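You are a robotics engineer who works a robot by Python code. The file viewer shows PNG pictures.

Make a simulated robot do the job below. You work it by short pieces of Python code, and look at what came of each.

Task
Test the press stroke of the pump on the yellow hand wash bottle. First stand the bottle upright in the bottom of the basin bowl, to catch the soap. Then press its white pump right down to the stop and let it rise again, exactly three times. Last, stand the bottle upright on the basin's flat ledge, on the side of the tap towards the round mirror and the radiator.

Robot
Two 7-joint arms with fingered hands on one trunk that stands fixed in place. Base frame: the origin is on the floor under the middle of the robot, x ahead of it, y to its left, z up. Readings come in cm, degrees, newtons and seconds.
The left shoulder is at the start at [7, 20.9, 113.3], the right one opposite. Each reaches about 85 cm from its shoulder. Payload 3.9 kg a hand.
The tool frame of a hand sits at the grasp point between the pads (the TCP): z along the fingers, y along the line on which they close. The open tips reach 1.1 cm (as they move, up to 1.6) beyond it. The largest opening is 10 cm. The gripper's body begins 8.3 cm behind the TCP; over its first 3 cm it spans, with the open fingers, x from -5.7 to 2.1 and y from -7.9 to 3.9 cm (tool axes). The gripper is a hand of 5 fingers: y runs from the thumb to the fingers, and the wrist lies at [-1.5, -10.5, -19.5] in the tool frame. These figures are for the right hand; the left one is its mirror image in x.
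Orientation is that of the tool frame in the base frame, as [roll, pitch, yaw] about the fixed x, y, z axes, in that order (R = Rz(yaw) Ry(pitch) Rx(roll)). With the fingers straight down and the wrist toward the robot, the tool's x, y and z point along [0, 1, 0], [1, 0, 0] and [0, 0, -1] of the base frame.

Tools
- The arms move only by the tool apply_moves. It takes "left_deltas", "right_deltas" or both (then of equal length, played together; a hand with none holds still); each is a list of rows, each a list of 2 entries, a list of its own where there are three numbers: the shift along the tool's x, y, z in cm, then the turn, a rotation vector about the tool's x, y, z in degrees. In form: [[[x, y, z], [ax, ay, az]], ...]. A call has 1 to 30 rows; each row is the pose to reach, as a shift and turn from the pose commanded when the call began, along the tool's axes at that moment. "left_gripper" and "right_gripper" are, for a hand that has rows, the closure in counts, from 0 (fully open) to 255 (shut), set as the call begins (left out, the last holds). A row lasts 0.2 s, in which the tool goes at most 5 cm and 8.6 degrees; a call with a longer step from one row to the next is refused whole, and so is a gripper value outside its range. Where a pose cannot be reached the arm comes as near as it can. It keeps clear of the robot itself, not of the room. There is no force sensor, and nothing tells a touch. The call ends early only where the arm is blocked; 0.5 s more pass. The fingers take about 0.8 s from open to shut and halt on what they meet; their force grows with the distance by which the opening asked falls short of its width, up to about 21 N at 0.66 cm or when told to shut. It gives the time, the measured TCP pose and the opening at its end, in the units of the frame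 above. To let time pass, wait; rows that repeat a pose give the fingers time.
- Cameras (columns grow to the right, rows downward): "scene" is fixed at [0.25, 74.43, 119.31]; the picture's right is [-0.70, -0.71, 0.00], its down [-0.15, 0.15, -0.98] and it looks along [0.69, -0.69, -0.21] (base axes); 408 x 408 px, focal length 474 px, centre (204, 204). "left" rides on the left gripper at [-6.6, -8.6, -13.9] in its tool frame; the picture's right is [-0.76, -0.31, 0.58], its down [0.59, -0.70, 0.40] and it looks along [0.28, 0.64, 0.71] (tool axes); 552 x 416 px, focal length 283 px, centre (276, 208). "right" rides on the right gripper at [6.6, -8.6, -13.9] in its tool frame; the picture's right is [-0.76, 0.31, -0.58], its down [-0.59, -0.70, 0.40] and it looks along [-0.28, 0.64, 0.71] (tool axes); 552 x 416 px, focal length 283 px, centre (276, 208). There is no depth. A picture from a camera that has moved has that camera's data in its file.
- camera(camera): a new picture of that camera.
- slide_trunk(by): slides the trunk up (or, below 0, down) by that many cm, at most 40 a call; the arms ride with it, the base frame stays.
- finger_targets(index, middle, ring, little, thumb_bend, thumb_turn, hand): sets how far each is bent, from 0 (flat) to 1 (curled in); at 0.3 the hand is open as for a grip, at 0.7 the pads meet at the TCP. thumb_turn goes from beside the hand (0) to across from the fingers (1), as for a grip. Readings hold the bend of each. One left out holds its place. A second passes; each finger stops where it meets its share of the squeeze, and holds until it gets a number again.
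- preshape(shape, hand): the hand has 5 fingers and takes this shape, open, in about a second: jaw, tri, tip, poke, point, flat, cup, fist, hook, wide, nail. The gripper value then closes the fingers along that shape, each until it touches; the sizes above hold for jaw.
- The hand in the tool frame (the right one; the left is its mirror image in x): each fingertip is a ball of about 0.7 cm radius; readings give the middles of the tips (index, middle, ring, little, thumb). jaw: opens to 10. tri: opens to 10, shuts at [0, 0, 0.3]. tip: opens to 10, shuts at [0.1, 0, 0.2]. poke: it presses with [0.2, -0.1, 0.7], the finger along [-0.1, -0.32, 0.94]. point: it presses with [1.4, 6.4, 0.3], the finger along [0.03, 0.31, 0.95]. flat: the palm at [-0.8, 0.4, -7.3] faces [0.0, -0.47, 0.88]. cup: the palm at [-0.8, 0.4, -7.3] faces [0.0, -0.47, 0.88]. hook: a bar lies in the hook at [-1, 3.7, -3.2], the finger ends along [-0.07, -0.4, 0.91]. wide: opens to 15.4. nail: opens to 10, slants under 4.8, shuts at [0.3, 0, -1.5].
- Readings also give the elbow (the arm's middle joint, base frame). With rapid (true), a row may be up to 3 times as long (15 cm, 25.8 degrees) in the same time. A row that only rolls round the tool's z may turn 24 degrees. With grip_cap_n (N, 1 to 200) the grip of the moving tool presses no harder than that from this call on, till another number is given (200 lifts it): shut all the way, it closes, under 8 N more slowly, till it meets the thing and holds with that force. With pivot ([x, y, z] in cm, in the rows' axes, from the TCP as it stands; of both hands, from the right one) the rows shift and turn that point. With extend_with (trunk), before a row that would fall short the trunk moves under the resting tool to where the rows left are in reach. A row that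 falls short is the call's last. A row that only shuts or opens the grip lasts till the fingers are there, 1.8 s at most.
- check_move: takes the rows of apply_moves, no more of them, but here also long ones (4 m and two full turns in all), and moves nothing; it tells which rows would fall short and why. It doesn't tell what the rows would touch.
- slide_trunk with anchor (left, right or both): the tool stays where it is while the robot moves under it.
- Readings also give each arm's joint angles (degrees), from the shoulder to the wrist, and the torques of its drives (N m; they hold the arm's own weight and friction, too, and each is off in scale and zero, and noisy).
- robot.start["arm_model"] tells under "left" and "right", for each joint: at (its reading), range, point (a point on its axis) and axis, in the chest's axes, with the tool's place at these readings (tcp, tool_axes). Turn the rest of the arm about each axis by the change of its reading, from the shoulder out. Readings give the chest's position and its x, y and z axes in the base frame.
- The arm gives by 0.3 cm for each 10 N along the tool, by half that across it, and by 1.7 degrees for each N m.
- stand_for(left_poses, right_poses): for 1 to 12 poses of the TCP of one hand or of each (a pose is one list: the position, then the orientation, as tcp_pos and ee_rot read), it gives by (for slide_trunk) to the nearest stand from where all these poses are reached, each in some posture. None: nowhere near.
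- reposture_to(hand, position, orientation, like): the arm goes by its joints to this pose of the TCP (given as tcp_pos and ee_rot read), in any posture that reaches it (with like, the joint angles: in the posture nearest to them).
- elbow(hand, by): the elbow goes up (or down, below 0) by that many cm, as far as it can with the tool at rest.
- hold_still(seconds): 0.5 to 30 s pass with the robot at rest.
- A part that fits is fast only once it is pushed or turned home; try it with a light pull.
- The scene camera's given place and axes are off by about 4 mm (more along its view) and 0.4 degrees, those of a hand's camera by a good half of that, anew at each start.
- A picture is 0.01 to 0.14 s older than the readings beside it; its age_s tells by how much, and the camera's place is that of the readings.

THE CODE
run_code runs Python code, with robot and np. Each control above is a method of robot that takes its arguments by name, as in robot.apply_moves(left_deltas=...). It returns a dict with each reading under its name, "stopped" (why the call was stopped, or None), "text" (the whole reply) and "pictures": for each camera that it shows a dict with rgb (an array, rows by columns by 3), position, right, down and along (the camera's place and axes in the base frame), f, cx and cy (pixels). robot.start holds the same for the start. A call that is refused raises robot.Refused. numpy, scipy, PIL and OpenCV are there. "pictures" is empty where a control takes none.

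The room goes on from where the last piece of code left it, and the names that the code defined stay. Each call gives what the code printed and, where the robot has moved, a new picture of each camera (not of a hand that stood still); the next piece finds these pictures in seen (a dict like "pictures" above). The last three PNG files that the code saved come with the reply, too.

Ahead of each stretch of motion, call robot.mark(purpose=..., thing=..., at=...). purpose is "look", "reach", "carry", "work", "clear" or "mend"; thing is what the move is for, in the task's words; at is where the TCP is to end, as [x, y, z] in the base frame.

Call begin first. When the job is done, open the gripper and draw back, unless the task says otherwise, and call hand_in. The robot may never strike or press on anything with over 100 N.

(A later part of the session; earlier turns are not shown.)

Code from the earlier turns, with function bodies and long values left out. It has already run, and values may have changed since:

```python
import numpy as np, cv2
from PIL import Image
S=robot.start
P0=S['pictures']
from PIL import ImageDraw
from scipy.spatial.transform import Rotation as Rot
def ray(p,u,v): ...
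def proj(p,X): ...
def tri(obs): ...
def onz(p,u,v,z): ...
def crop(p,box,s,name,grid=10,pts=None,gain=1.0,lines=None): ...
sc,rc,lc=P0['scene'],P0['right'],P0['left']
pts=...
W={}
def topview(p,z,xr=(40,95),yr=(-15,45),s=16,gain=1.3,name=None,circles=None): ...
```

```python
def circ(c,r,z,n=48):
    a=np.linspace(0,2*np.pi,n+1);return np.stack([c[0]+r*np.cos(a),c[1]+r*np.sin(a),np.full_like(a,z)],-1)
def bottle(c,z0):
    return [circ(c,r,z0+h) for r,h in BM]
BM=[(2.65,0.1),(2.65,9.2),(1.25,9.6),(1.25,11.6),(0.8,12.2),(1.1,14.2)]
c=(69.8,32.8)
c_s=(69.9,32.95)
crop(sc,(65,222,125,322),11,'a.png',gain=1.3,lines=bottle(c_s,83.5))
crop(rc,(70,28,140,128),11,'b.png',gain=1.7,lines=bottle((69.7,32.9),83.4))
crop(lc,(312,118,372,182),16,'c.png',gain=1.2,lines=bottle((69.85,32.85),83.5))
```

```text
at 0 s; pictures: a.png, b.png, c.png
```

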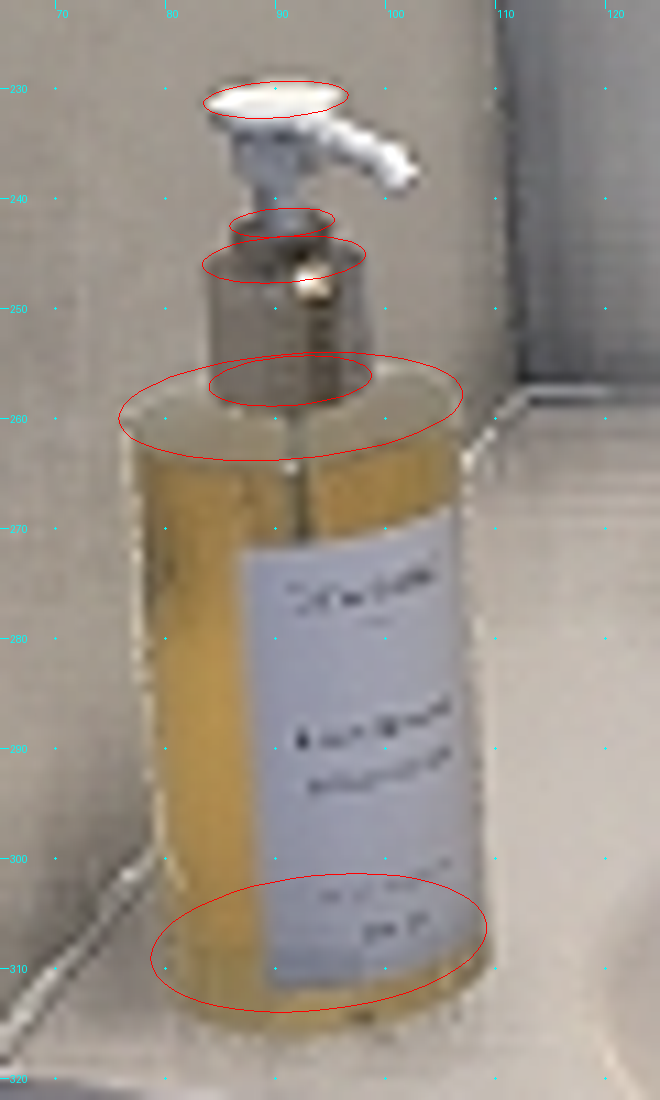

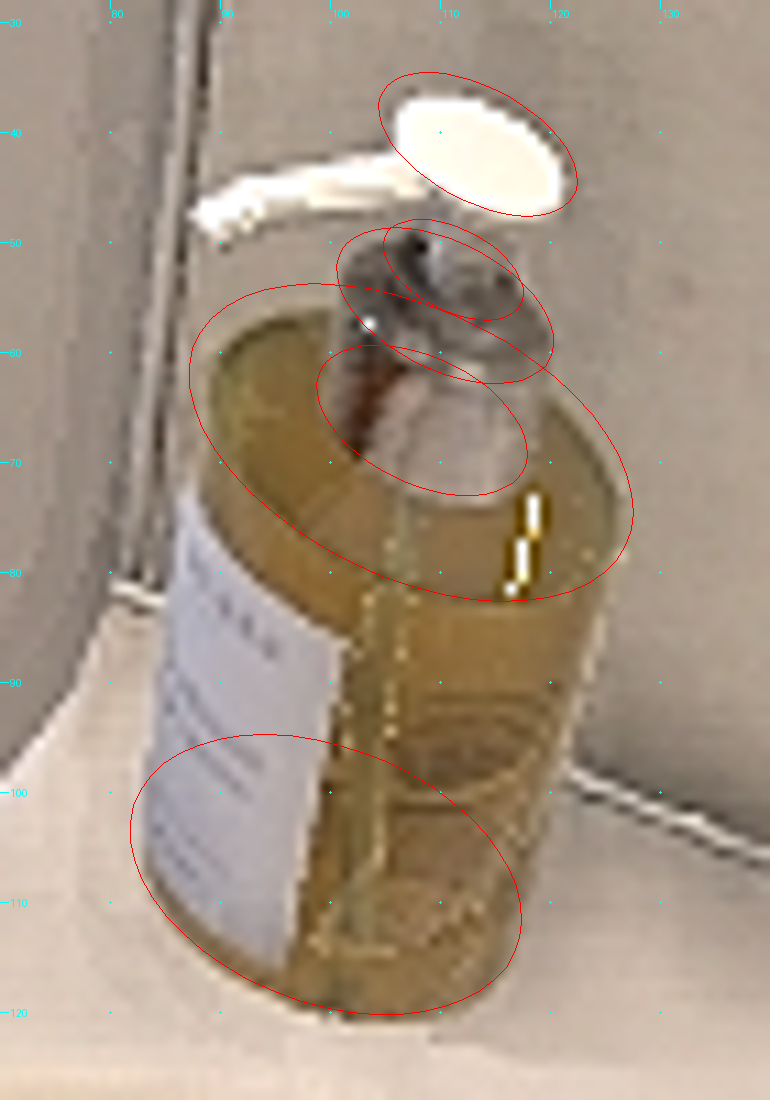

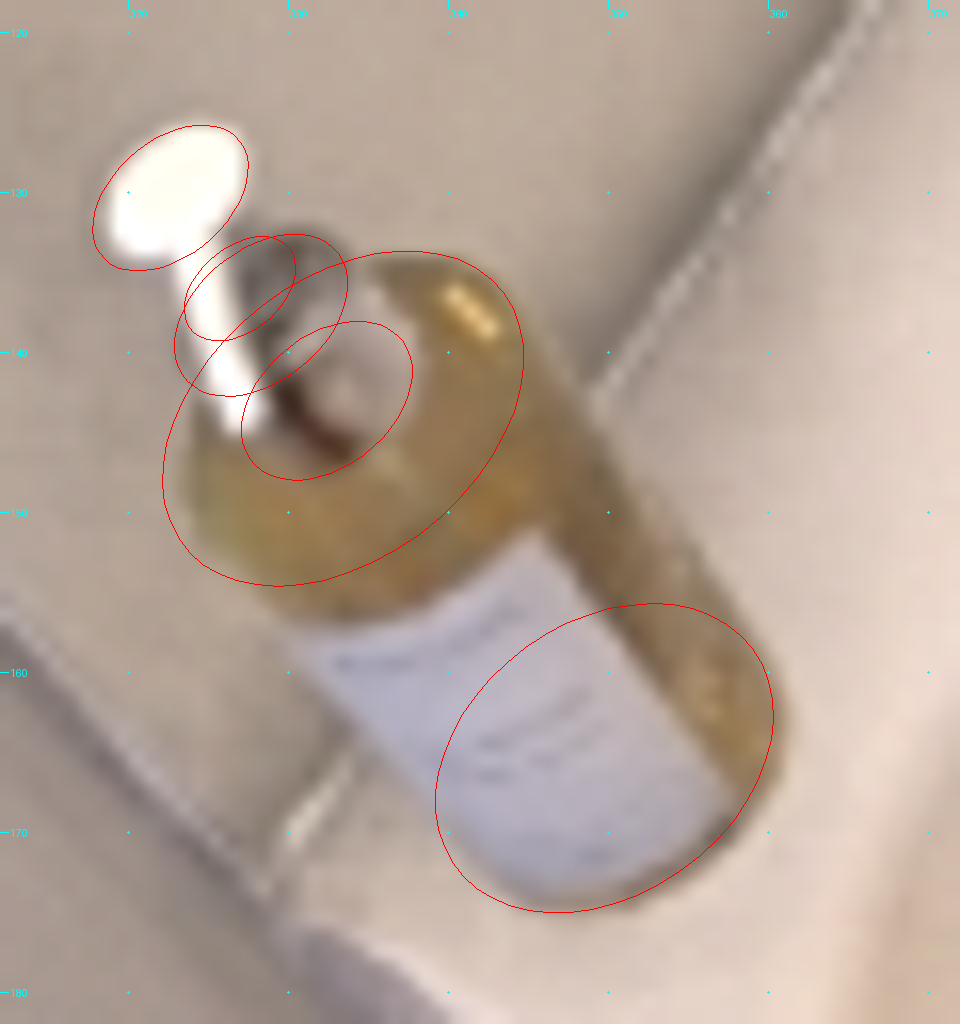

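```python
from scipy.spatial.transform import Slerp
from scipy.optimize import least_squares
from scipy.interpolate import CubicSpline, PchipInterpolator
def Rpt(psi,th):
    p,t=np.radians([psi,th])
    z=np.array([np.cos(t)*np.cos(p),np.cos(t)*np.sin(p),-np.sin(t)]);y=np.array([-np.sin(p),np.cos(p),0]);return np.stack([np.cross(y,z),y,z],1)
def Re(e): return Rot.from_euler('xyz',e,degrees=True).as_matrix()
def eul(R): return Rot.from_matrix(R).as_euler('xyz',degrees=True)
AM=S['arm_model']['left']
def fk(q,chest=np.array([-0.05,-0.01,113.37])):
    R=np.eye(3);t=np.zeros(3);pts=[]
    for i in range(7):
        a=np.array(AM['axis'][i]);a=a/np.linalg.norm(a);p=np.array(AM['point'][i])
        pts.append(R@p+t+chest)
        Ri=Rot.from_rotvec(a*np.radians(q[i]-AM['at'][i])).as_matrix()
        t=R@(p-Ri@p)+t;R=R@Ri
    return R@np.array(AM['tcp'])+t+chest,R@np.array(AM['tool_axes']).T,np.array(pts)
lo,hi=np.array(AM['range']).T
def ik(p,R,q0,w=0.01):
    def f(q):
        a,B,_=fk(q);return np.r_[a-p,Rot.from_matrix(R.T@B).as_rotvec(degrees=True)*.5,w*(q-q0)]
    r=least_squares(f,np.clip(q0,lo+.01,hi-.01),bounds=(lo,hi));return r.x,np.linalg.norm(r.fun[:6])
cmd={'p':np.array(S['left_tcp_pos'],float),'R':Re(S['left_ee_rot'])}
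def rows_of(poses):
    return [[list(map(float,cmd['R'].T@(p-cmd['p']))),list(map(float,Rot.from_matrix(cmd['R'].T@R).as_rotvec(degrees=True)))] for p,R in poses]
def ease(n):
    t=np.arange(1,n+1)/n;return t*t*(3-2*t)
def steps(poses):
    a=[(cmd['p'],cmd['R'])]+poses
    return (round(max(np.linalg.norm(a[i+1][0]-a[i][0]) for i in range(len(poses))),2),
      round(max(np.degrees(Rot.from_matrix(a[i][1].T@a[i+1][1]).magnitude()) for i in range(len(poses))),2))
def slerp(R0,R1,s): return R0@Rot.from_rotvec(Rot.from_matrix(R0.T@R1).as_rotvec()*s).as_matrix()
def bez(C,s):
    C=[np.array(c,float) for c in C]
    while len(C)>1: C=[C[i]*(1-s)+C[i+1]*s for i in range(len(C)-1)]
    return C[0]
def show(r):
    for k in ['stopped','time','left_tcp_pos','left_ee_rot','left_width','left_bend','left_fingertips','left_joint angles','left_joint torques','left_elbow','chest position','right_tcp_pos']: print(k,r.get(k))
    print('cmd',np.round(cmd['p'],2),np.round(eul(cmd['R']),1),'err',np.round(np.array(r['left_tcp_pos'])-cmd['p'],2),np.round(Rot.from_matrix(Re(r['left_ee_rot'])@cmd['R'].T).as_rotvec(degrees=True),2))
def go(poses,**kw):
    r=robot.apply_moves(left_deltas=rows_of(poses),**kw)
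    cmd['p'],cmd['R']=np.array(poses[-1][0],float),poses[-1][1]
    return r
Rg=Rpt(0,82)
pre=np.array([69.9,32.85,101.5])
ph1=[(bez([cmd['p'],[55,31,122],[68,32.5,113],pre],s),slerp(cmd['R'],Rg,s)) for s in ease(17)]
print(steps(ph1))
key=[(pre,Rg),(np.array([70,32.85,95.]),Rg),(np.array([65,25,97.]),Rpt(-35,82)),(np.array([61,15,97.]),Rpt(-60,82)),(np.array([61,15,87.]),Rpt(-60,82)),(np.array([61,15,87.]),Rpt(-85,82)),(np.array([63,11,97.]),Rpt(-85,82)),(np.array([74.7,6.5,96.]),Rpt(-85,82)),(np.array([74.7,6.5,102.]),Rpt(-85,82))]
q=np.array(AM['at'])
for i,(p,R) in enumerate(ph1+key):
    q,e=ik(p,R,q);J=fk(q)[2]
    if i%3==1 or i>=16: print(np.round(p,1),np.round(q),round(e,2),'elbow',np.round(J[3]),'wrist',np.round(J[5]))
print(robot.check_move(left_deltas=rows_of(ph1+key))['text'])
```

```text
(np.float64(4.31), np.float64(6.42))
[ 35.3  28.6 124. ] [ 165.   77.   73.  123.  -20. -146.  120.] 0.0 elbow [ 10.  48. 122.] wrist [ 25.  26. 143.]
[ 45.5  29.8 122. ] [ 150.   68.   72.  112.  -43. -133.  117.] 0.0 elbow [ 14.  46. 125.] wrist [ 35.  26. 141.]
[ 57.2  31.2 117.4] [ 136.   53.   68.   93.  -60. -121.  123.] 0.0 elbow [ 21.  42. 127.] wrist [ 48.  25. 136.]
[ 65.6  32.3 110.6] [ 124.   39.   63.   72.  -65. -115.  134.] 0.0 elbow [ 28.  37. 126.] wrist [ 58.  23. 130.]
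[ 69.2  32.7 104.3] [ 114.   29.   60.   56.  -64. -113.  144.] 0.0 elbow [ 32.  32. 123.] wrist [ 64.  23. 123.]
[ 69.9  32.8 101.5] [ 110.   25.   59.   50.  -62. -113.  149.] 0.0 elbow [ 33.  31. 121.] wrist [ 66.  22. 121.]
[ 69.9  32.8 101.5] [ 110.   25.   59.   50.  -62. -113.  149.] 0.0 elbow [ 33.  31. 121.] wrist [ 66.  22. 121.]
[70.  32.8 95. ] [ 105.   26.   58.   52.  -67. -106.  150.] 0.0 elbow [ 33.  31. 119.] wrist [ 66.  22. 114.]
[65. 25. 97.] [114.  43.  62.  89. -82. -95. 134.] 0.02 elbow [ 29.  38. 121.] wrist [ 56.  19. 116.]
[61. 15. 97.] [113.  44.  67. 103. -88. -86. 122.] 0.01 elbow [ 28.  39. 121.] wrist [ 50.  13. 116.]
[61. 15. 87.] [ 103.   42.   62.  102. -102.  -78.  127.] 0.01 elbow [ 30.  38. 117.] wrist [ 50.  13. 106.]
[61. 15. 87.] [ 102.   50.   63.  103. -106.  -57.   92.] 0.02 elbow [ 27.  41. 117.] wrist [ 50.  18. 106.]
[63. 11. 97.] [110.  43.  69.  98. -89. -67.  89.] 0.01 elbow [ 29.  38. 120.] wrist [ 52.  14. 116.]
[74.7  6.5 96. ] [ 99.  18.  75.  56. -82. -63.  69.] 0.04 elbow [ 35.  27. 117.] wrist [ 64.  10. 115.]
[ 74.7   6.5 102. ] [104.  17.  78.  54. -76. -70.  67.] 0.01 elbow [ 35.  27. 119.] wrist [ 64.  10. 121.]
every row is in reach
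left fingertips at the last pose, as now bent (base frame): [[80.2, 6.3, 102.1], [80.3, 8.0, 101.4], [80.2, 9.7, 101.6], [79.7, 11.5, 103.5], [68.9, 5.9, 101.7]]
at 0 s; pictures: scene
```

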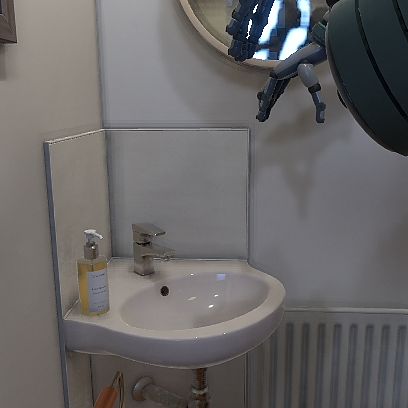

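```python
robot.mark(purpose="reach",thing="yellow hand wash bottle",at=[69.9,32.85,94.8])
r=go(ph1,left_gripper=135);show(r)
P1=r['pictures'];print(P1.keys())
```

```text
stopped None
time 3.8
left_tcp_pos [69.88, 32.7, 101.42]
left_ee_rot [-179.9, 7.9, -179.8]
left_width 4.7
left_bend [0.51, 0.51, 0.51, 0.51, 0.51, 1.0]
left_fingertips [[-0.59, 2.96, 0.4], [1.12, 3.04, 0.41], [2.66, 3.26, 0.08], [4.26, 3.27, -1.26], [0.01, -3.22, 0.38]]
left_joint angles [111.0, 25.0, 58.2, 50.4, -61.6, -112.1, 149.0]
left_joint torques [19.64, -0.48, 3.98, -3.96, -0.82, -0.54, 0.08]
left_elbow [32.97, 31.02, 121.47]
chest position [-0.09, 0.09, 113.41]
right_tcp_pos [53.09, 0.03, 115.44]
cmd [ 69.9   32.85 101.5 ] [-180.    8. -180.] err [-0.02 -0.15 -0.08] [-0.1   0.1   0.19]
dict_keys([])
at 4 s; pictures: scene, left
```

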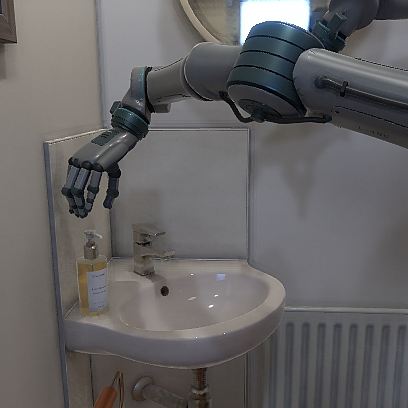

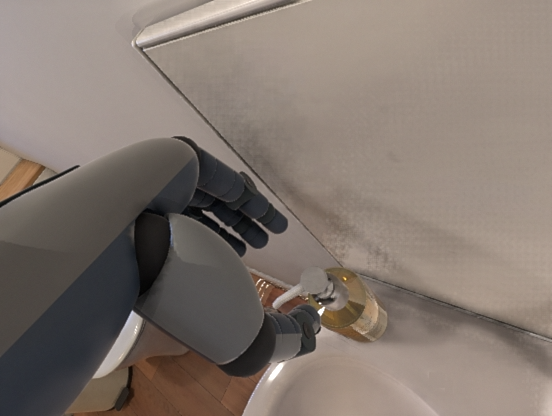

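```python
def cam(n): return robot.camera(camera=n)['pictures'][n]
P1=dict(seen);P1['right']=cam('right')
def tipsW(r): return np.array(r['left_tcp_pos'])+np.array(r['left_fingertips'])@Re(r['left_ee_rot']).T
BM=[(2.55,0.1),(2.55,9.3),(1.2,9.75),(1.2,11.85),(0.95,14.35)]
T=tipsW(r);print(np.round(T,2))
B=(69.85,32.85)
crop(P1['left'],(230,190,400,350),7,'a.png',gain=1.3,lines=bottle(B,83.25),pts=T)
crop(P1['scene'],(55,180,135,320),8,'b.png',gain=1.5,lines=bottle(B,83.25),pts=T)
crop(P1['right'],(60,0,200,130),8,'c.png',gain=1.7,lines=bottle(B,83.25),pts=T)
```

```text
[[ 70.51  35.66 101.1 ]
 [ 68.82  35.74 100.85]
 [ 67.25  35.95 100.97]
 [ 65.48  35.96 102.08]
 [ 69.93  29.48 101.05]]
at 4 s; pictures: a.png, b.png, c.png
```

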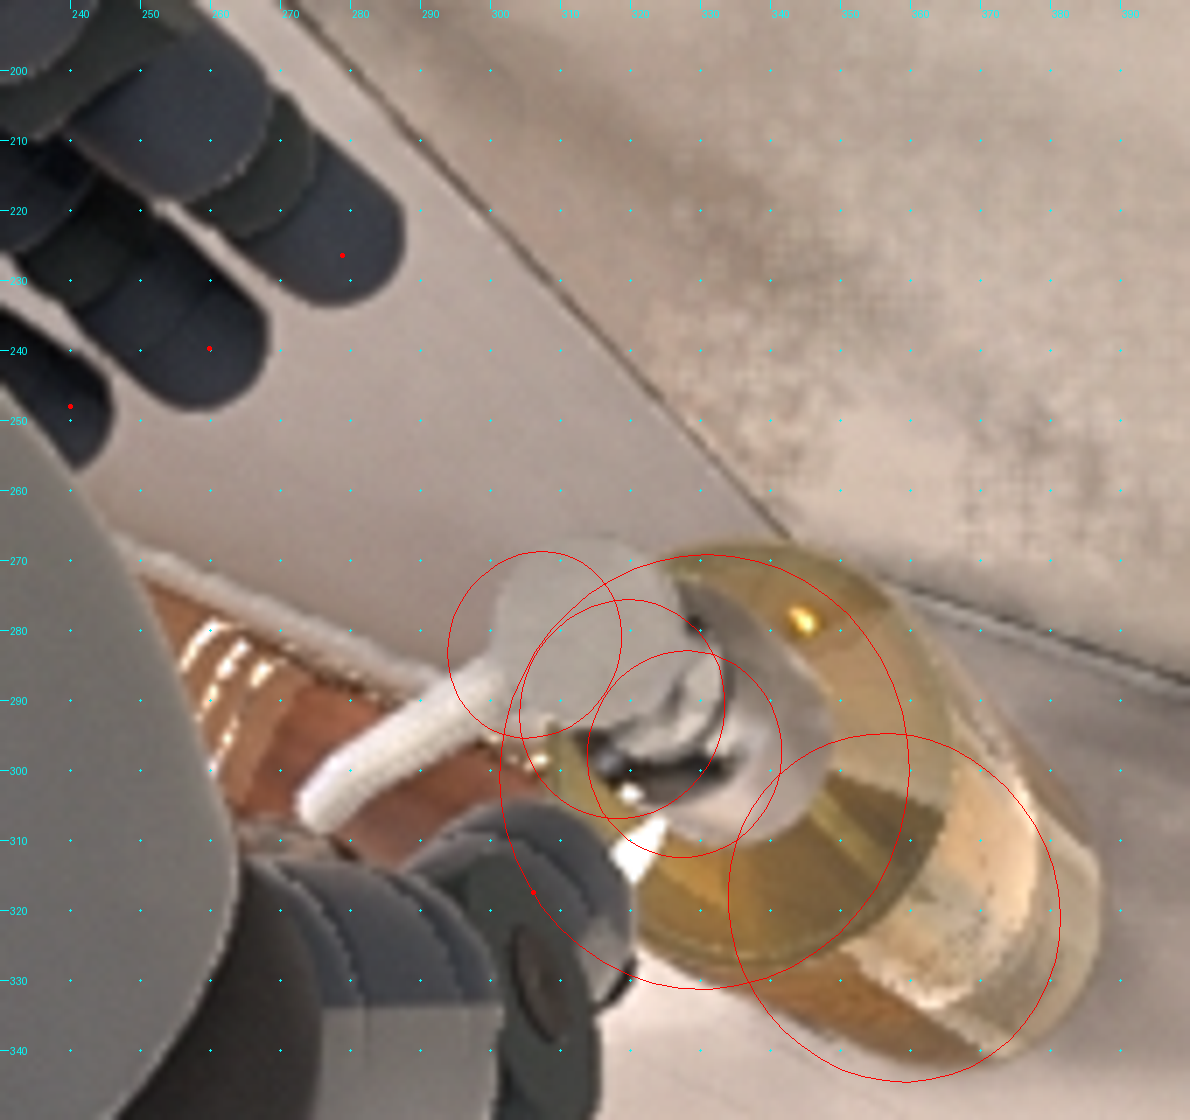

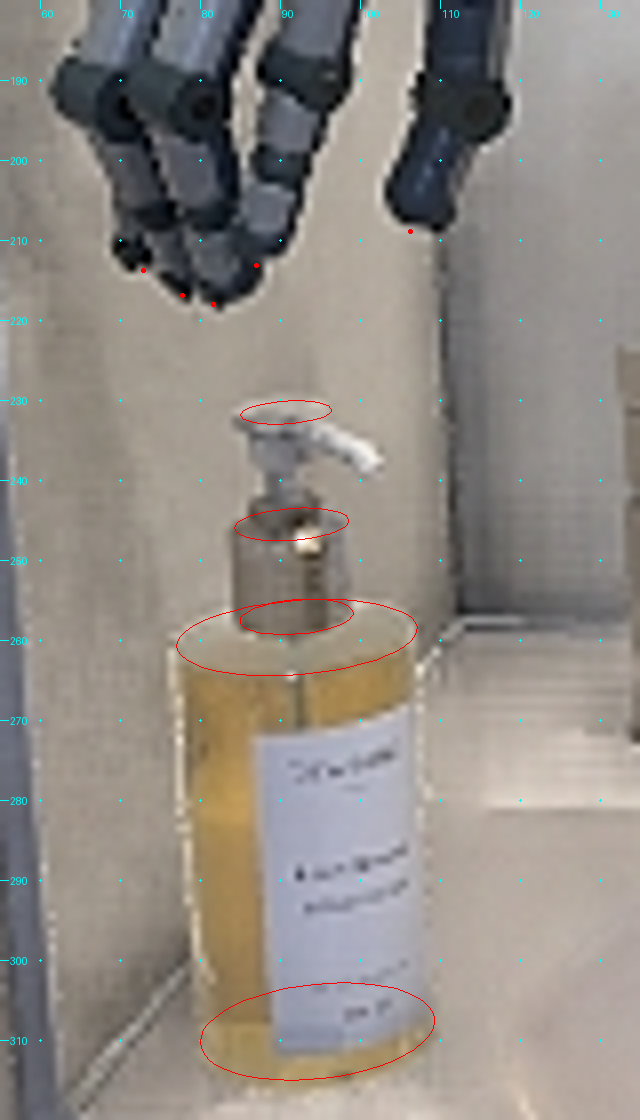

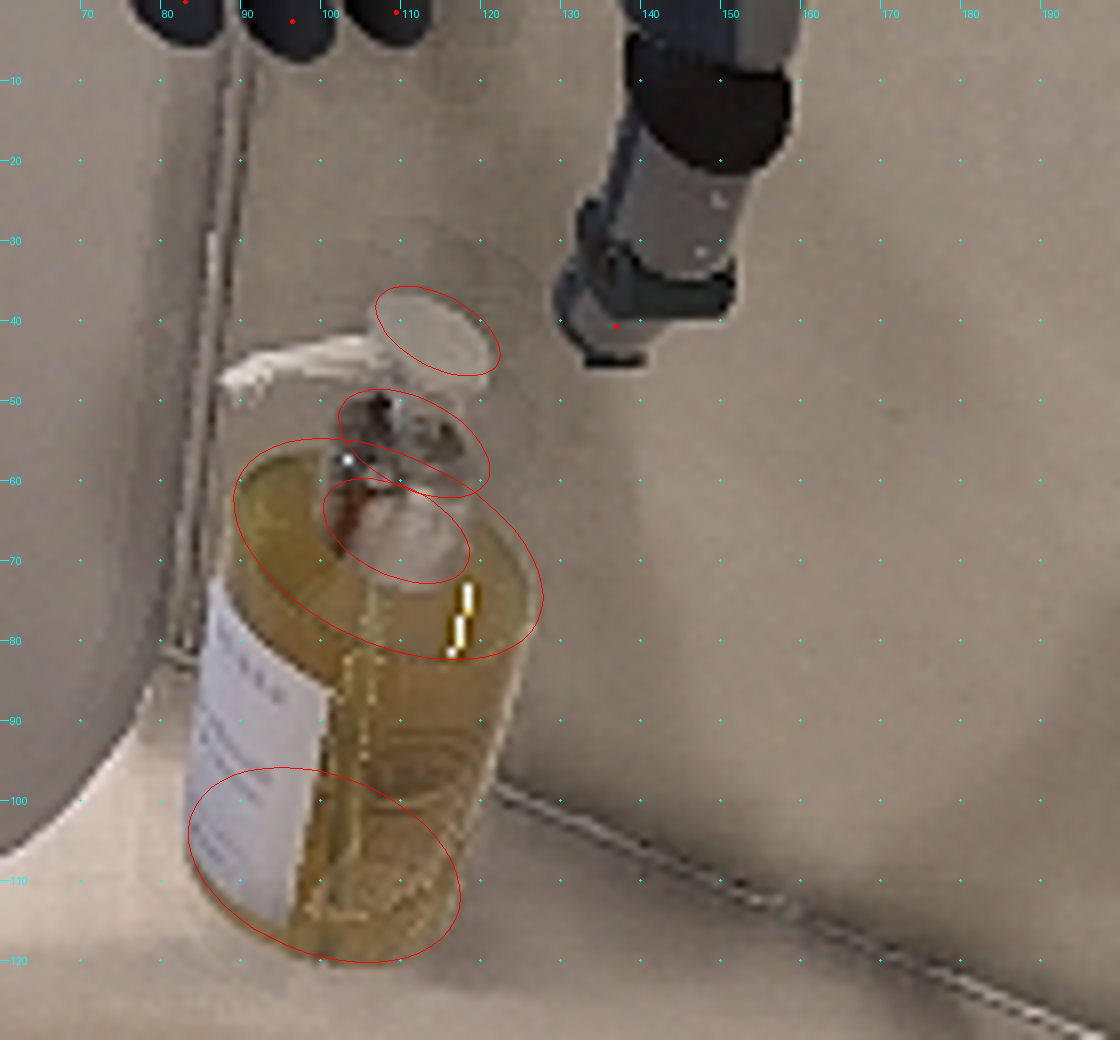

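```python
TR0=np.array(S['right_tcp_pos'])+np.array(S['right_fingertips'])@Re(S['right_ee_rot']).T
TL0=tipsW(S)
def balls(p,T,r=0.7):
    L=[]
    for X in T:
        d=X-p['position'];d/=np.linalg.norm(d);a=np.cross(d,[0.1,0.2,1]);a/=np.linalg.norm(a);b=np.cross(d,a)
        t=np.linspace(0,2*np.pi,40)[:,None];L.append(X+r*(a*np.cos(t)+b*np.sin(t)))
    return L
a=crop(sc,(220,20,335,130),9,None,gain=1.8,lines=balls(sc,np.r_[TR0,TL0]));a.save('a.png')
crop(P1['scene'],(58,185,122,250),16,'b.png',gain=1.8,lines=balls(sc,T))
a=crop(rc,(265,170,335,235),9,None,gain=2.2,lines=balls(rc,TR0));b=crop(lc,(215,170,285,235),9,None,gain=1.8,lines=balls(lc,TL0));c=crop(P1['left'],(225,195,295,260),9,None,gain=1.8,lines=balls(P1['left'],T));d=crop(P1['right'],(70,0,155,55),8,None,gain=2,lines=balls(P1['right'],T))
im=Image.new('RGB',(1320,1180));im.paste(a,(0,0));im.paste(b,(640,0));im.paste(c,(0,590));im.paste(d,(640,590));im.save('c.png')
```

```text
at 4 s; pictures: a.png, b.png, c.png
```

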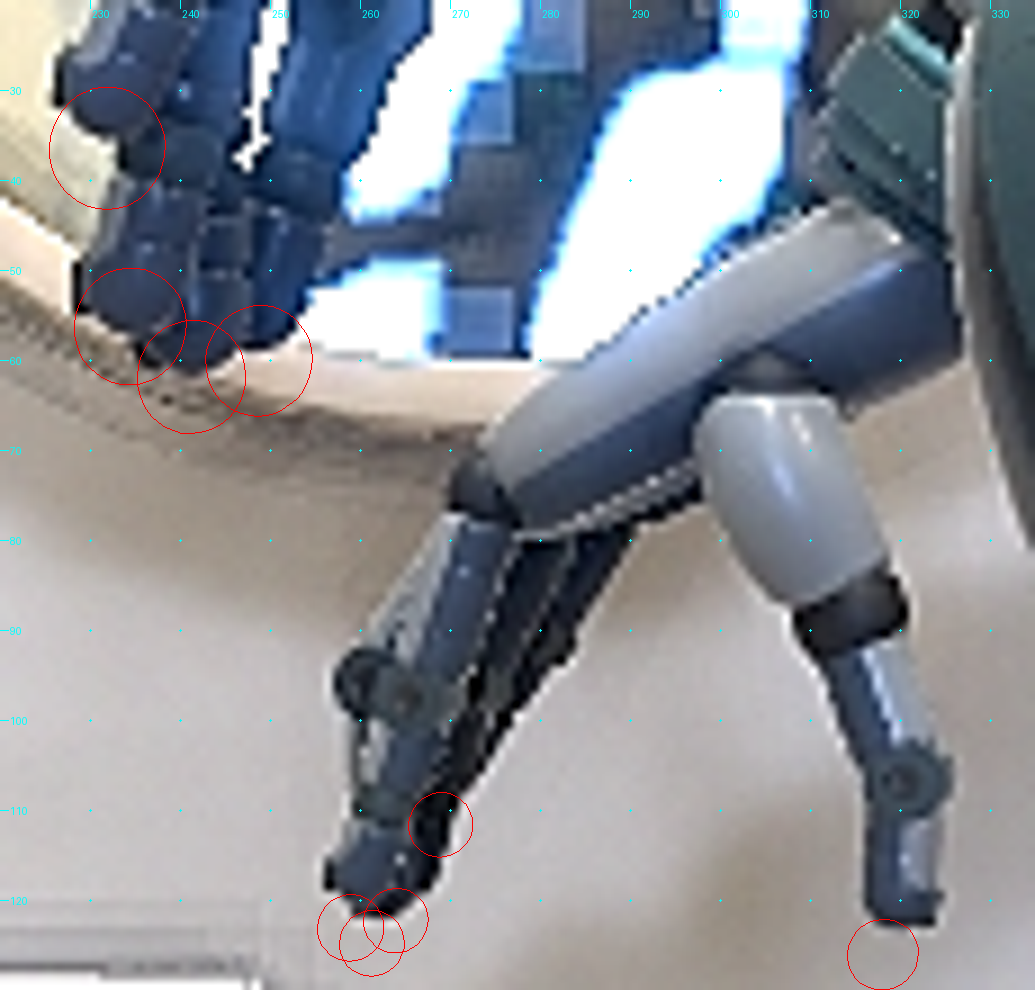

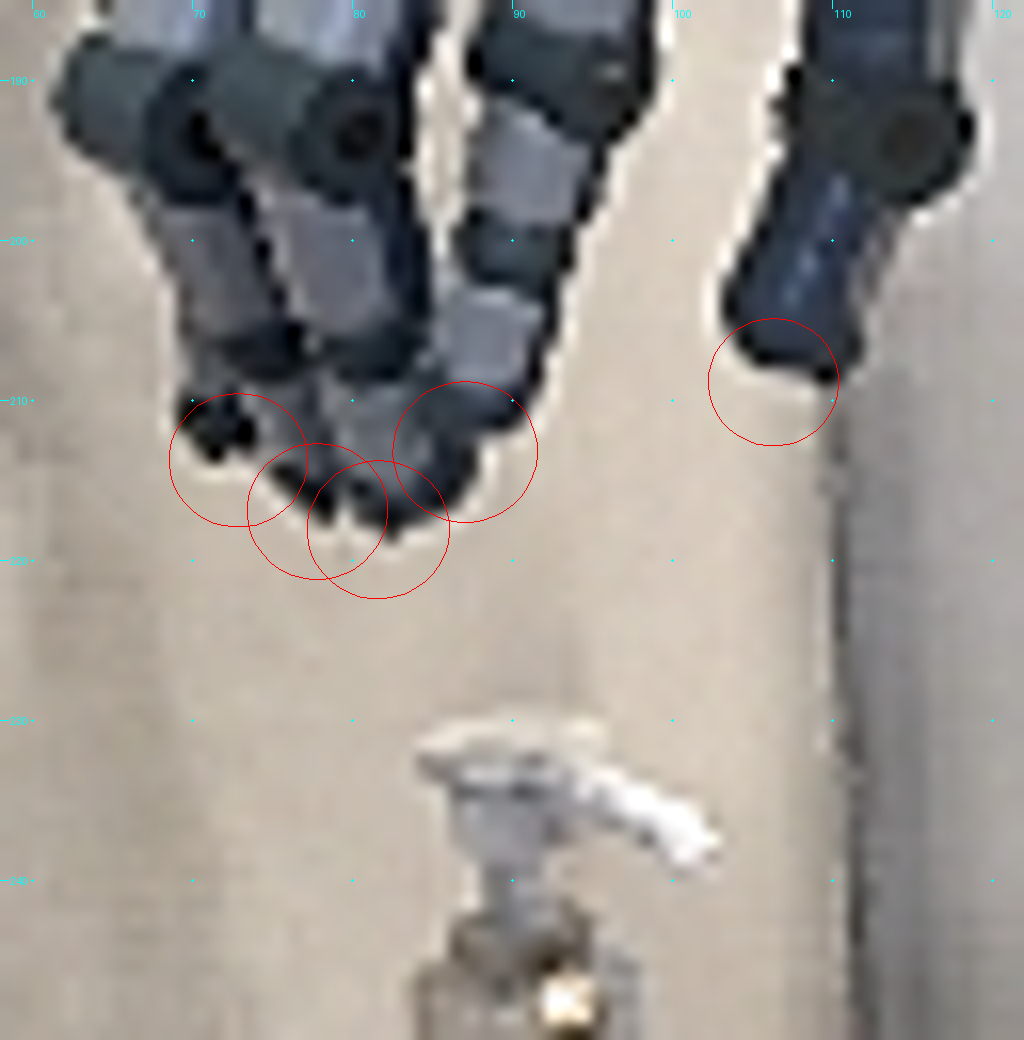

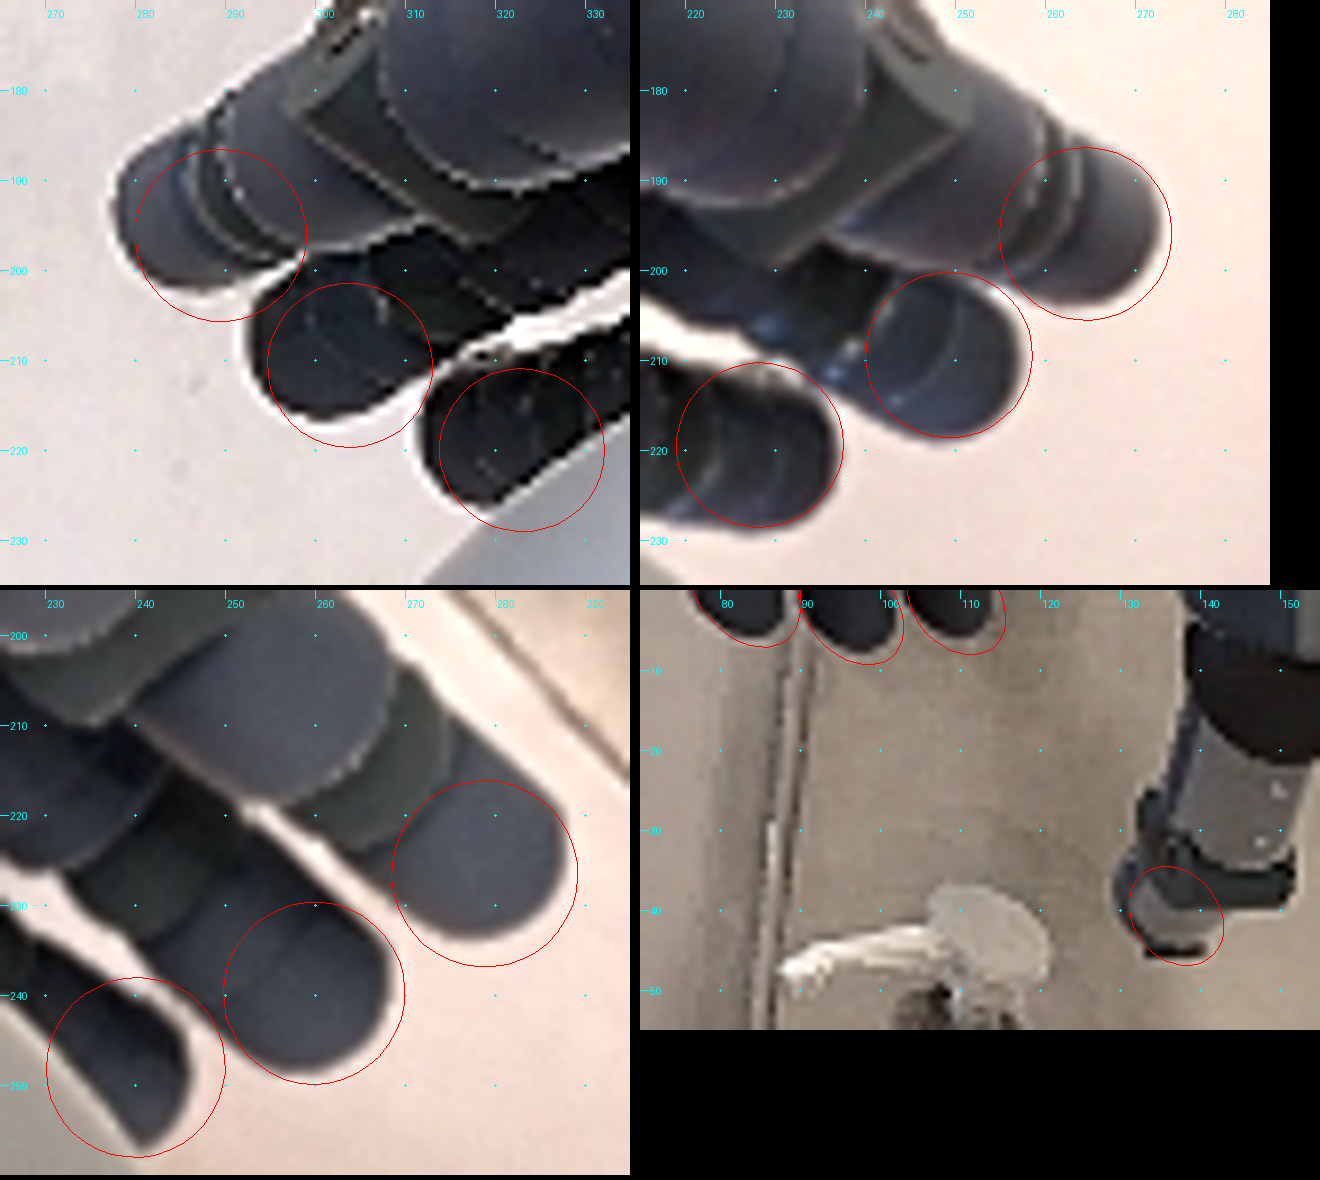

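```python
def corr(p,e):
    Rc=np.stack([p['right'],p['down'],p['along']],1)
    R2=Rc@Rot.from_rotvec(np.radians(e[3:6])).as_matrix()
    q=dict(p);q['position']=np.array(p['position'])+Rc@e[:3];q['right'],q['down'],q['along']=R2.T;return q
views={'s':(sc,0),'r':(rc,1),'l0':(lc,2),'l1':(P1['left'],2)}
anch=[]
def A(v,X,du,dv,s=0.8): anch.append((v,X,proj(views[v][0],X)+[du,dv],s))
A('s',TL0[1],-0.3,-6.3,1.2);A('s',TL0[0],-0.8,-6.5,1.2);A('s',TL0[3],0.6,-7.2,1.5);A('s',TR0[1],1,-6.2);A('s',TR0[4],1.7,-6.6)
A('s',T[1],1,-3.9);A('s',T[4],1,-4.2);A('s',T[0],1,-4.0)
for i in range(3): A('r',TR0[i],-2.3,-3.0,1.2);A('r',T[i],-1.0,-1.1,0.9);A('l0',TL0[i],-0.8,-0.5,1.3);A('l1',T[i],-1.5,-1.8,1.3)
obs={k:[({id(sc):'s',id(rc):'r',id(lc):'l0'}[id(p)],u,v) for p,u,v in o] for k,o in pts.items()}
obs['head'].append(('l1',314.2,280.8));obs['nozzle'].append(('l1',276,305))
sig={k:1.0 for k in obs};sig.update(head=0.4,nozzle=0.8,overflow=0.5,drain=0.5,ledge_R=2,corner_top=2,leverBR=2.5,leverBL=1.5,spoutL=1.5,leverL=1.5)
def ba():
    names=list(obs)
    def f(x):
        E=x[:18].reshape(3,6);Xs=x[18:].reshape(-1,3);V={k:corr(p,E[i]) for k,(p,i) in views.items()}
        res=[E[0]/[.3,.3,.6,.35,.35,.35],E[1]/[.17,.17,.3,.2,.2,.2],E[2]/[.17,.17,.3,.2,.2,.2]]
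        for v,X,uv,s in anch: res.append((proj(V[v],X)-uv)/s)
        for k,X in zip(names,Xs):
            for v,u,w in obs[k]: res.append((proj(V[v],X)-[u,w])/sig.get(k,1.0))
        return np.concatenate(res)
    x0=np.r_[np.zeros(18),np.concatenate([tri([(views[v][0],u,w) for v,u,w in obs[k]])[0] for k in names])]
    s=least_squares(f,x0,loss='soft_l1');E=s.x[:18].reshape(3,6);C=np.sqrt(np.diag(np.linalg.inv(s.jac.T@s.jac)))[18:].reshape(-1,3)
    V={k:corr(p,E[i]) for k,(p,i) in views.items()}
    print(np.round(E,2),s.cost)
    Wn={}
    for k,X,c in zip(names,s.x[18:].reshape(-1,3),C):
        Wn[k]=X;print(k,np.round(X,2),np.round(c,2),[tuple(np.round(proj(V[v],X)-[u,w],1).tolist()) for v,u,w in obs[k]])
    print([(v,tuple(np.round(proj(V[v],X)-uv,1).tolist())) for v,X,uv,s_ in anch])
    return E,V,Wn
E,V,W=ba()
B=W['head'][:2];z0=W['head'][2]-14.35
crop(V['l1'],(230,190,400,350),7,'a.png',gain=1.3,lines=bottle(B,z0),pts=T)
crop(V['s'],(65,222,125,322),11,'b.png',gain=1.3,lines=bottle(B,z0))
crop(V['r'],(70,28,140,128),11,'c.png',gain=1.7,lines=bottle(B,z0))
```

```text
[[ 0.12  0.14  0.23 -0.51 -0.24  0.44]
 [ 0.11  0.17 -0.17 -0.13  0.12  0.05]
 [-0.    0.05  0.77 -0.16  0.02  0.24]] 15.732987406042055
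head [70.18 33.08 96.92] [0.05 0.06 0.08] [(0.1, 0.2), (0.3, 0.1), (0.2, -0.1), (-0.2, -0.2)]
nozzle [66.66 33.1  96.41] [0.07 0.08 0.1 ] [(-0.2, 0.4), (0.1, -0.4), (-0.0, -0.1), (-0.0, 0.3)]
overflow [72.56 15.01 79.76] [0.16 0.1  0.17] [(-0.0, -0.1), (0.1, 0.2), (-0.1, 0.2)]
drain [61.84 15.28 72.75] [0.25 0.13 0.56] [(0.0, -0.1), (0.0, 0.0)]
ledge_L [70.67 38.84 82.43] [0.18 0.14 0.19] [(-0.2, -0.2), (-0.1, 0.3), (0.0, -0.0)]
corner_low [91.6  15.04 82.47] [0.41 0.22 0.32] [(-0.3, -0.2), (-0.1, 0.3)]
corner_top [ 92.42  15.   112.48] [0.7  0.29 0.31] [(-0.1, -0.3), (-0.1, 0.2)]
ledge_R [67.91 -6.11 82.29] [0.54 0.46 0.64] [(-1.2, -0.4), (-0.2, 0.9)]
tile_L_top [ 71.    39.18 112.56] [0.3  0.16 0.18] [(-0.3, -0.5), (0.6, 0.3)]
label_top [68.12 31.48 90.4 ] [0.37 0.31 0.5 ] [(-0.1, 0.1), (-0.1, -0.1)]
label_bot [68.17 31.58 83.05] [0.41 0.34 0.65] [(-0.1, 0.1), (-0.1, -0.1)]
spoutL [70.18 16.65 88.78] [0.33 0.18 0.32] [(0.7, 0.1), (0.7, -0.3), (-0.4, 0.6)]
leverL [73.24 16.44 92.35] [0.35 0.18 0.31] [(0.3, -0.3), (0.7, 0.2), (-0.5, 0.8)]
leverR [73.16 13.95 92.11] [0.25 0.14 0.25] [(0.0, 0.5), (-0.5, -0.4), (0.3, -0.8)]
leverBL [81.22 16.2  92.96] [0.41 0.2  0.34] [(0.1, -0.4), (0.4, 0.6), (-0.8, 0.5)]
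leverBR [80.55 12.99 93.12] [0.92 0.33 0.79] [(-2.5, -2.3), (-0.5, 1.5), (0.5, 0.5)]
[('s', (0.4, -0.4)), ('s', (1.0, -0.3)), ('s', (-0.8, 0.2)), ('s', (-0.0, 0.5)), ('s', (-0.4, 0.3)), ('s', (0.1, -0.2)), ('s', (0.1, -0.0)), ('s', (0.1, -0.0)), ('r', (0.0, 0.2)), ('r', (-0.3, -0.3)), ('l0', (0.2, -1.4)), ('l1', (1.7, 1.0)), ('r', (-0.0, 0.1)), ('r', (-0.3, -0.3)), ('l0', (-0.2, -0.8)), ('l1', (0.9, 1.6)), ('r', (-0.1, 0.1)), ('r', (-0.3, -0.3)), ('l0', (-1.0, -0.3)), ('l1', (0.2, 2.0))]
at 4 s; pictures: a.png, b.png, c.png
```

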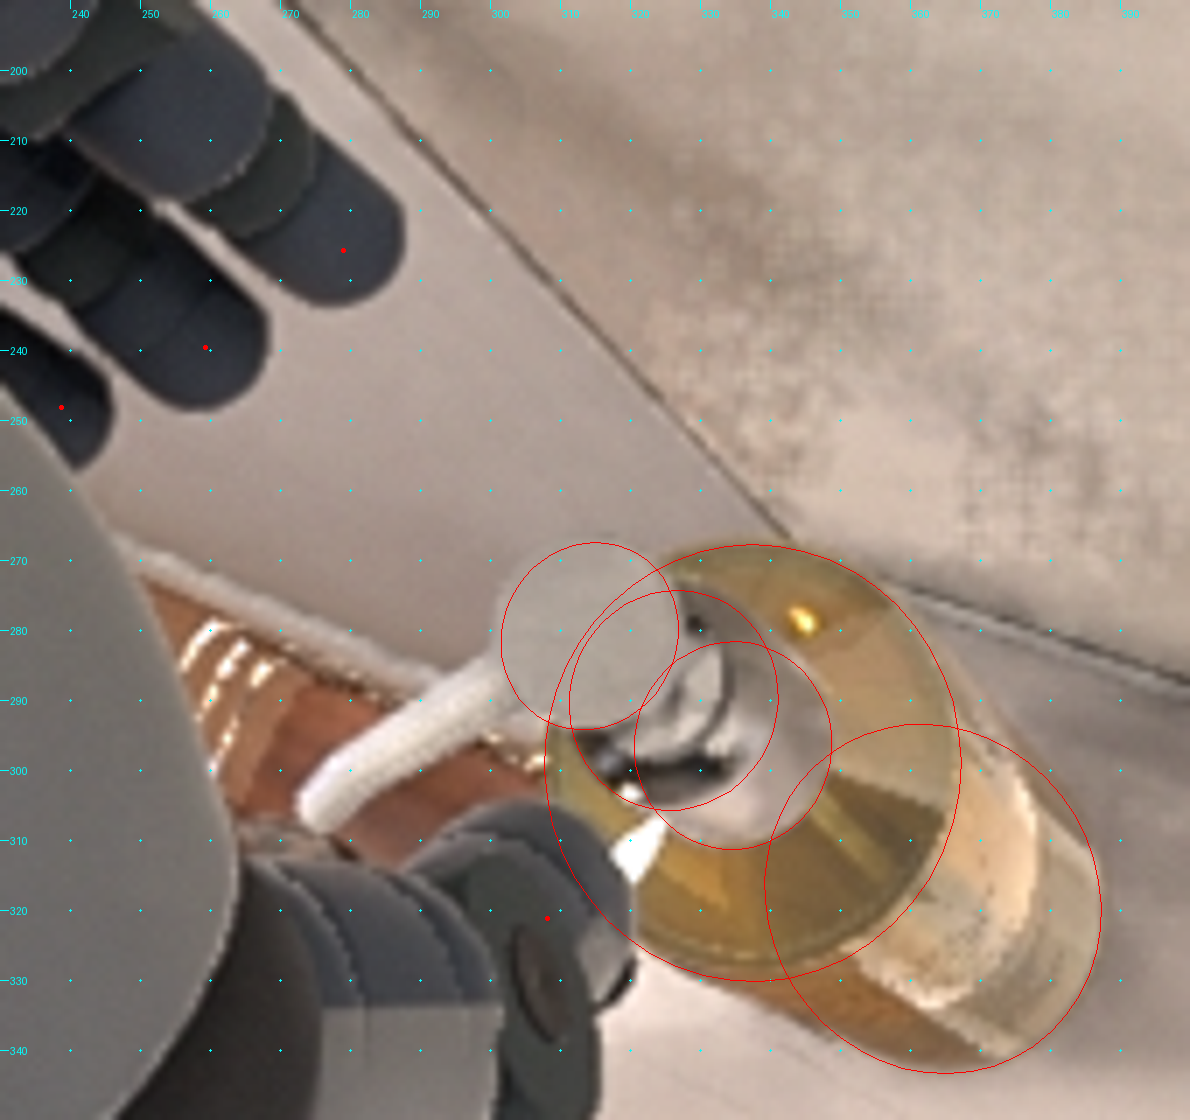

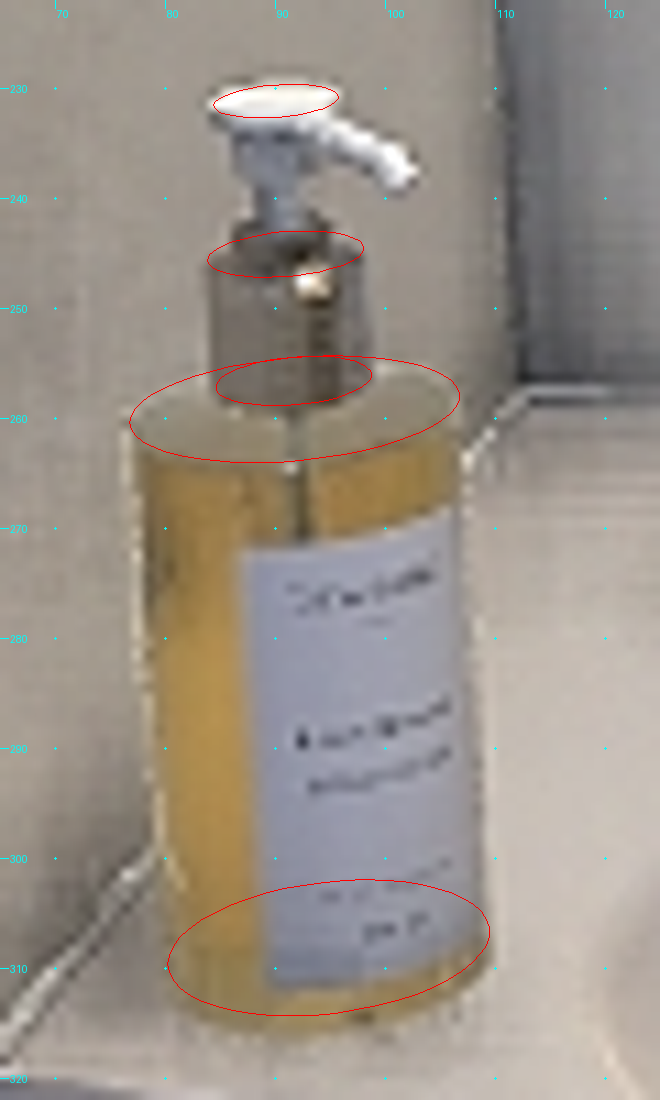

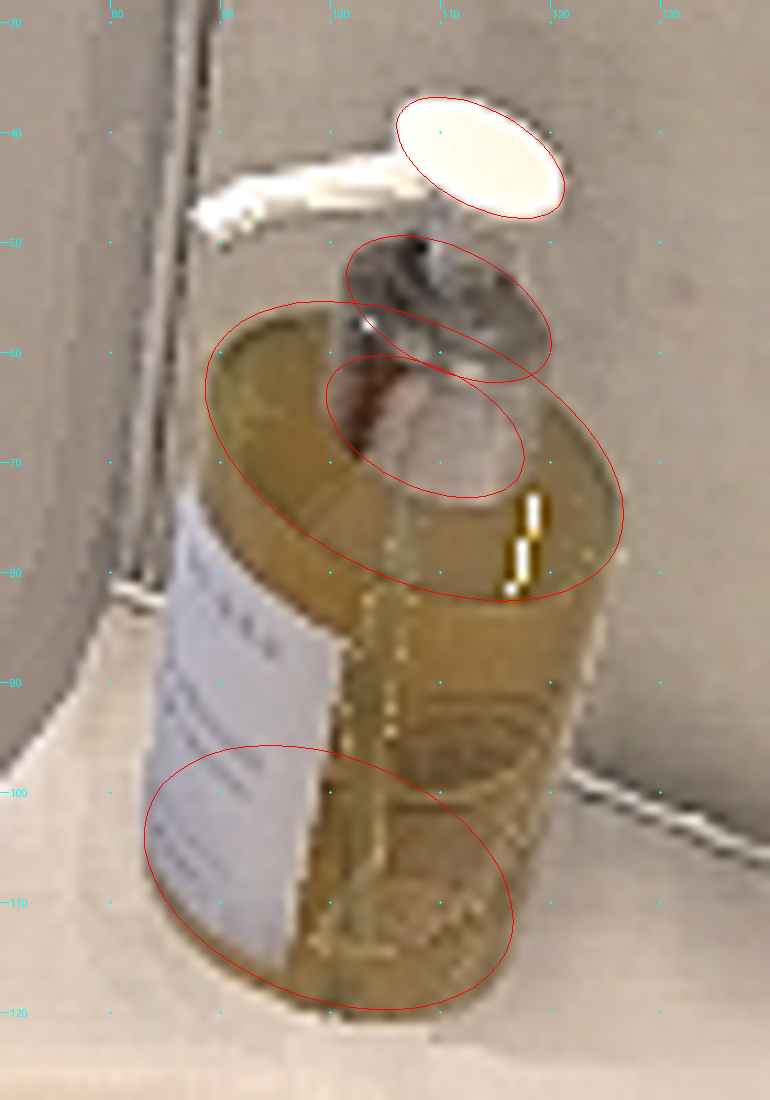

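```python
crop(V['l1'],(165,120,295,260),8,'a.png',gain=1.9)
crop(V['r'],(270,130,380,235),9,'b.png',gain=2.4)
X,e=tri([(V['s'],265.2,97),(V['r'],304,174)]);print('right PIP disc',X,e,Re(S['right_ee_rot']).T@(X-S['right_tcp_pos']))
X,e=tri([(V['s'],272.5,74),(V['r'],353,143)]);print('right MCP',X,e,Re(S['right_ee_rot']).T@(X-S['right_tcp_pos']))
R1=Re(r['left_ee_rot']);p1=np.array(r['left_tcp_pos'])
def onx(p,u,v,x):
    o,d=ray(p,u,v);o=R1.T@(o-p1);d=R1.T@d;return o+d*(x-o[0])/d[0]
for x in (-1.4,-1.7,-2.0): print('cam',onx(V['l1'],247,179,x))
for x in (-0.1,-0.3,-0.5): print('scene idx',onx(V['s'],70.5,193,x))
for x in (-1.4,-1.7,-2.0): print('scene idx outer',onx(V['s'],61.2,191.5,x))
for x in (1.7,2.0): print('scene mid',onx(V['s'],80,193.3,x))
```

```text
right PIP disc [ 56.44566438   2.78939881 119.14592056] [array([0.3, 0.4]), array([ 0.8, -1.5])] [ 1.62511323  4.03597078 -3.70592056]
right MCP [ 55.1365523    2.59703096 123.31410258] [array([-0.1, -0.2]), array([-0.3,  0.6])] [ 1.83758607  2.72997112 -7.87410258]
cam [-1.4         4.30547547 -3.19525214]
cam [-1.7         3.55797958 -3.81276138]
cam [-2.          2.81048369 -4.43027062]
scene idx [-0.1         3.89574102 -2.81548968]
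scene idx [-0.3         3.78191542 -2.74221171]
scene idx [-0.5         3.66808981 -2.66893374]
scene idx outer [-1.4         4.83740033 -2.8525513 ]
scene idx outer [-1.7         4.67410942 -2.74490805]
scene idx outer [-2.          4.51081852 -2.63726481]
scene mid [ 1.7         3.22513919 -3.16582413]
scene mid [ 2.          3.40374498 -3.27717607]
at 4 s; pictures: a.png, b.png
```

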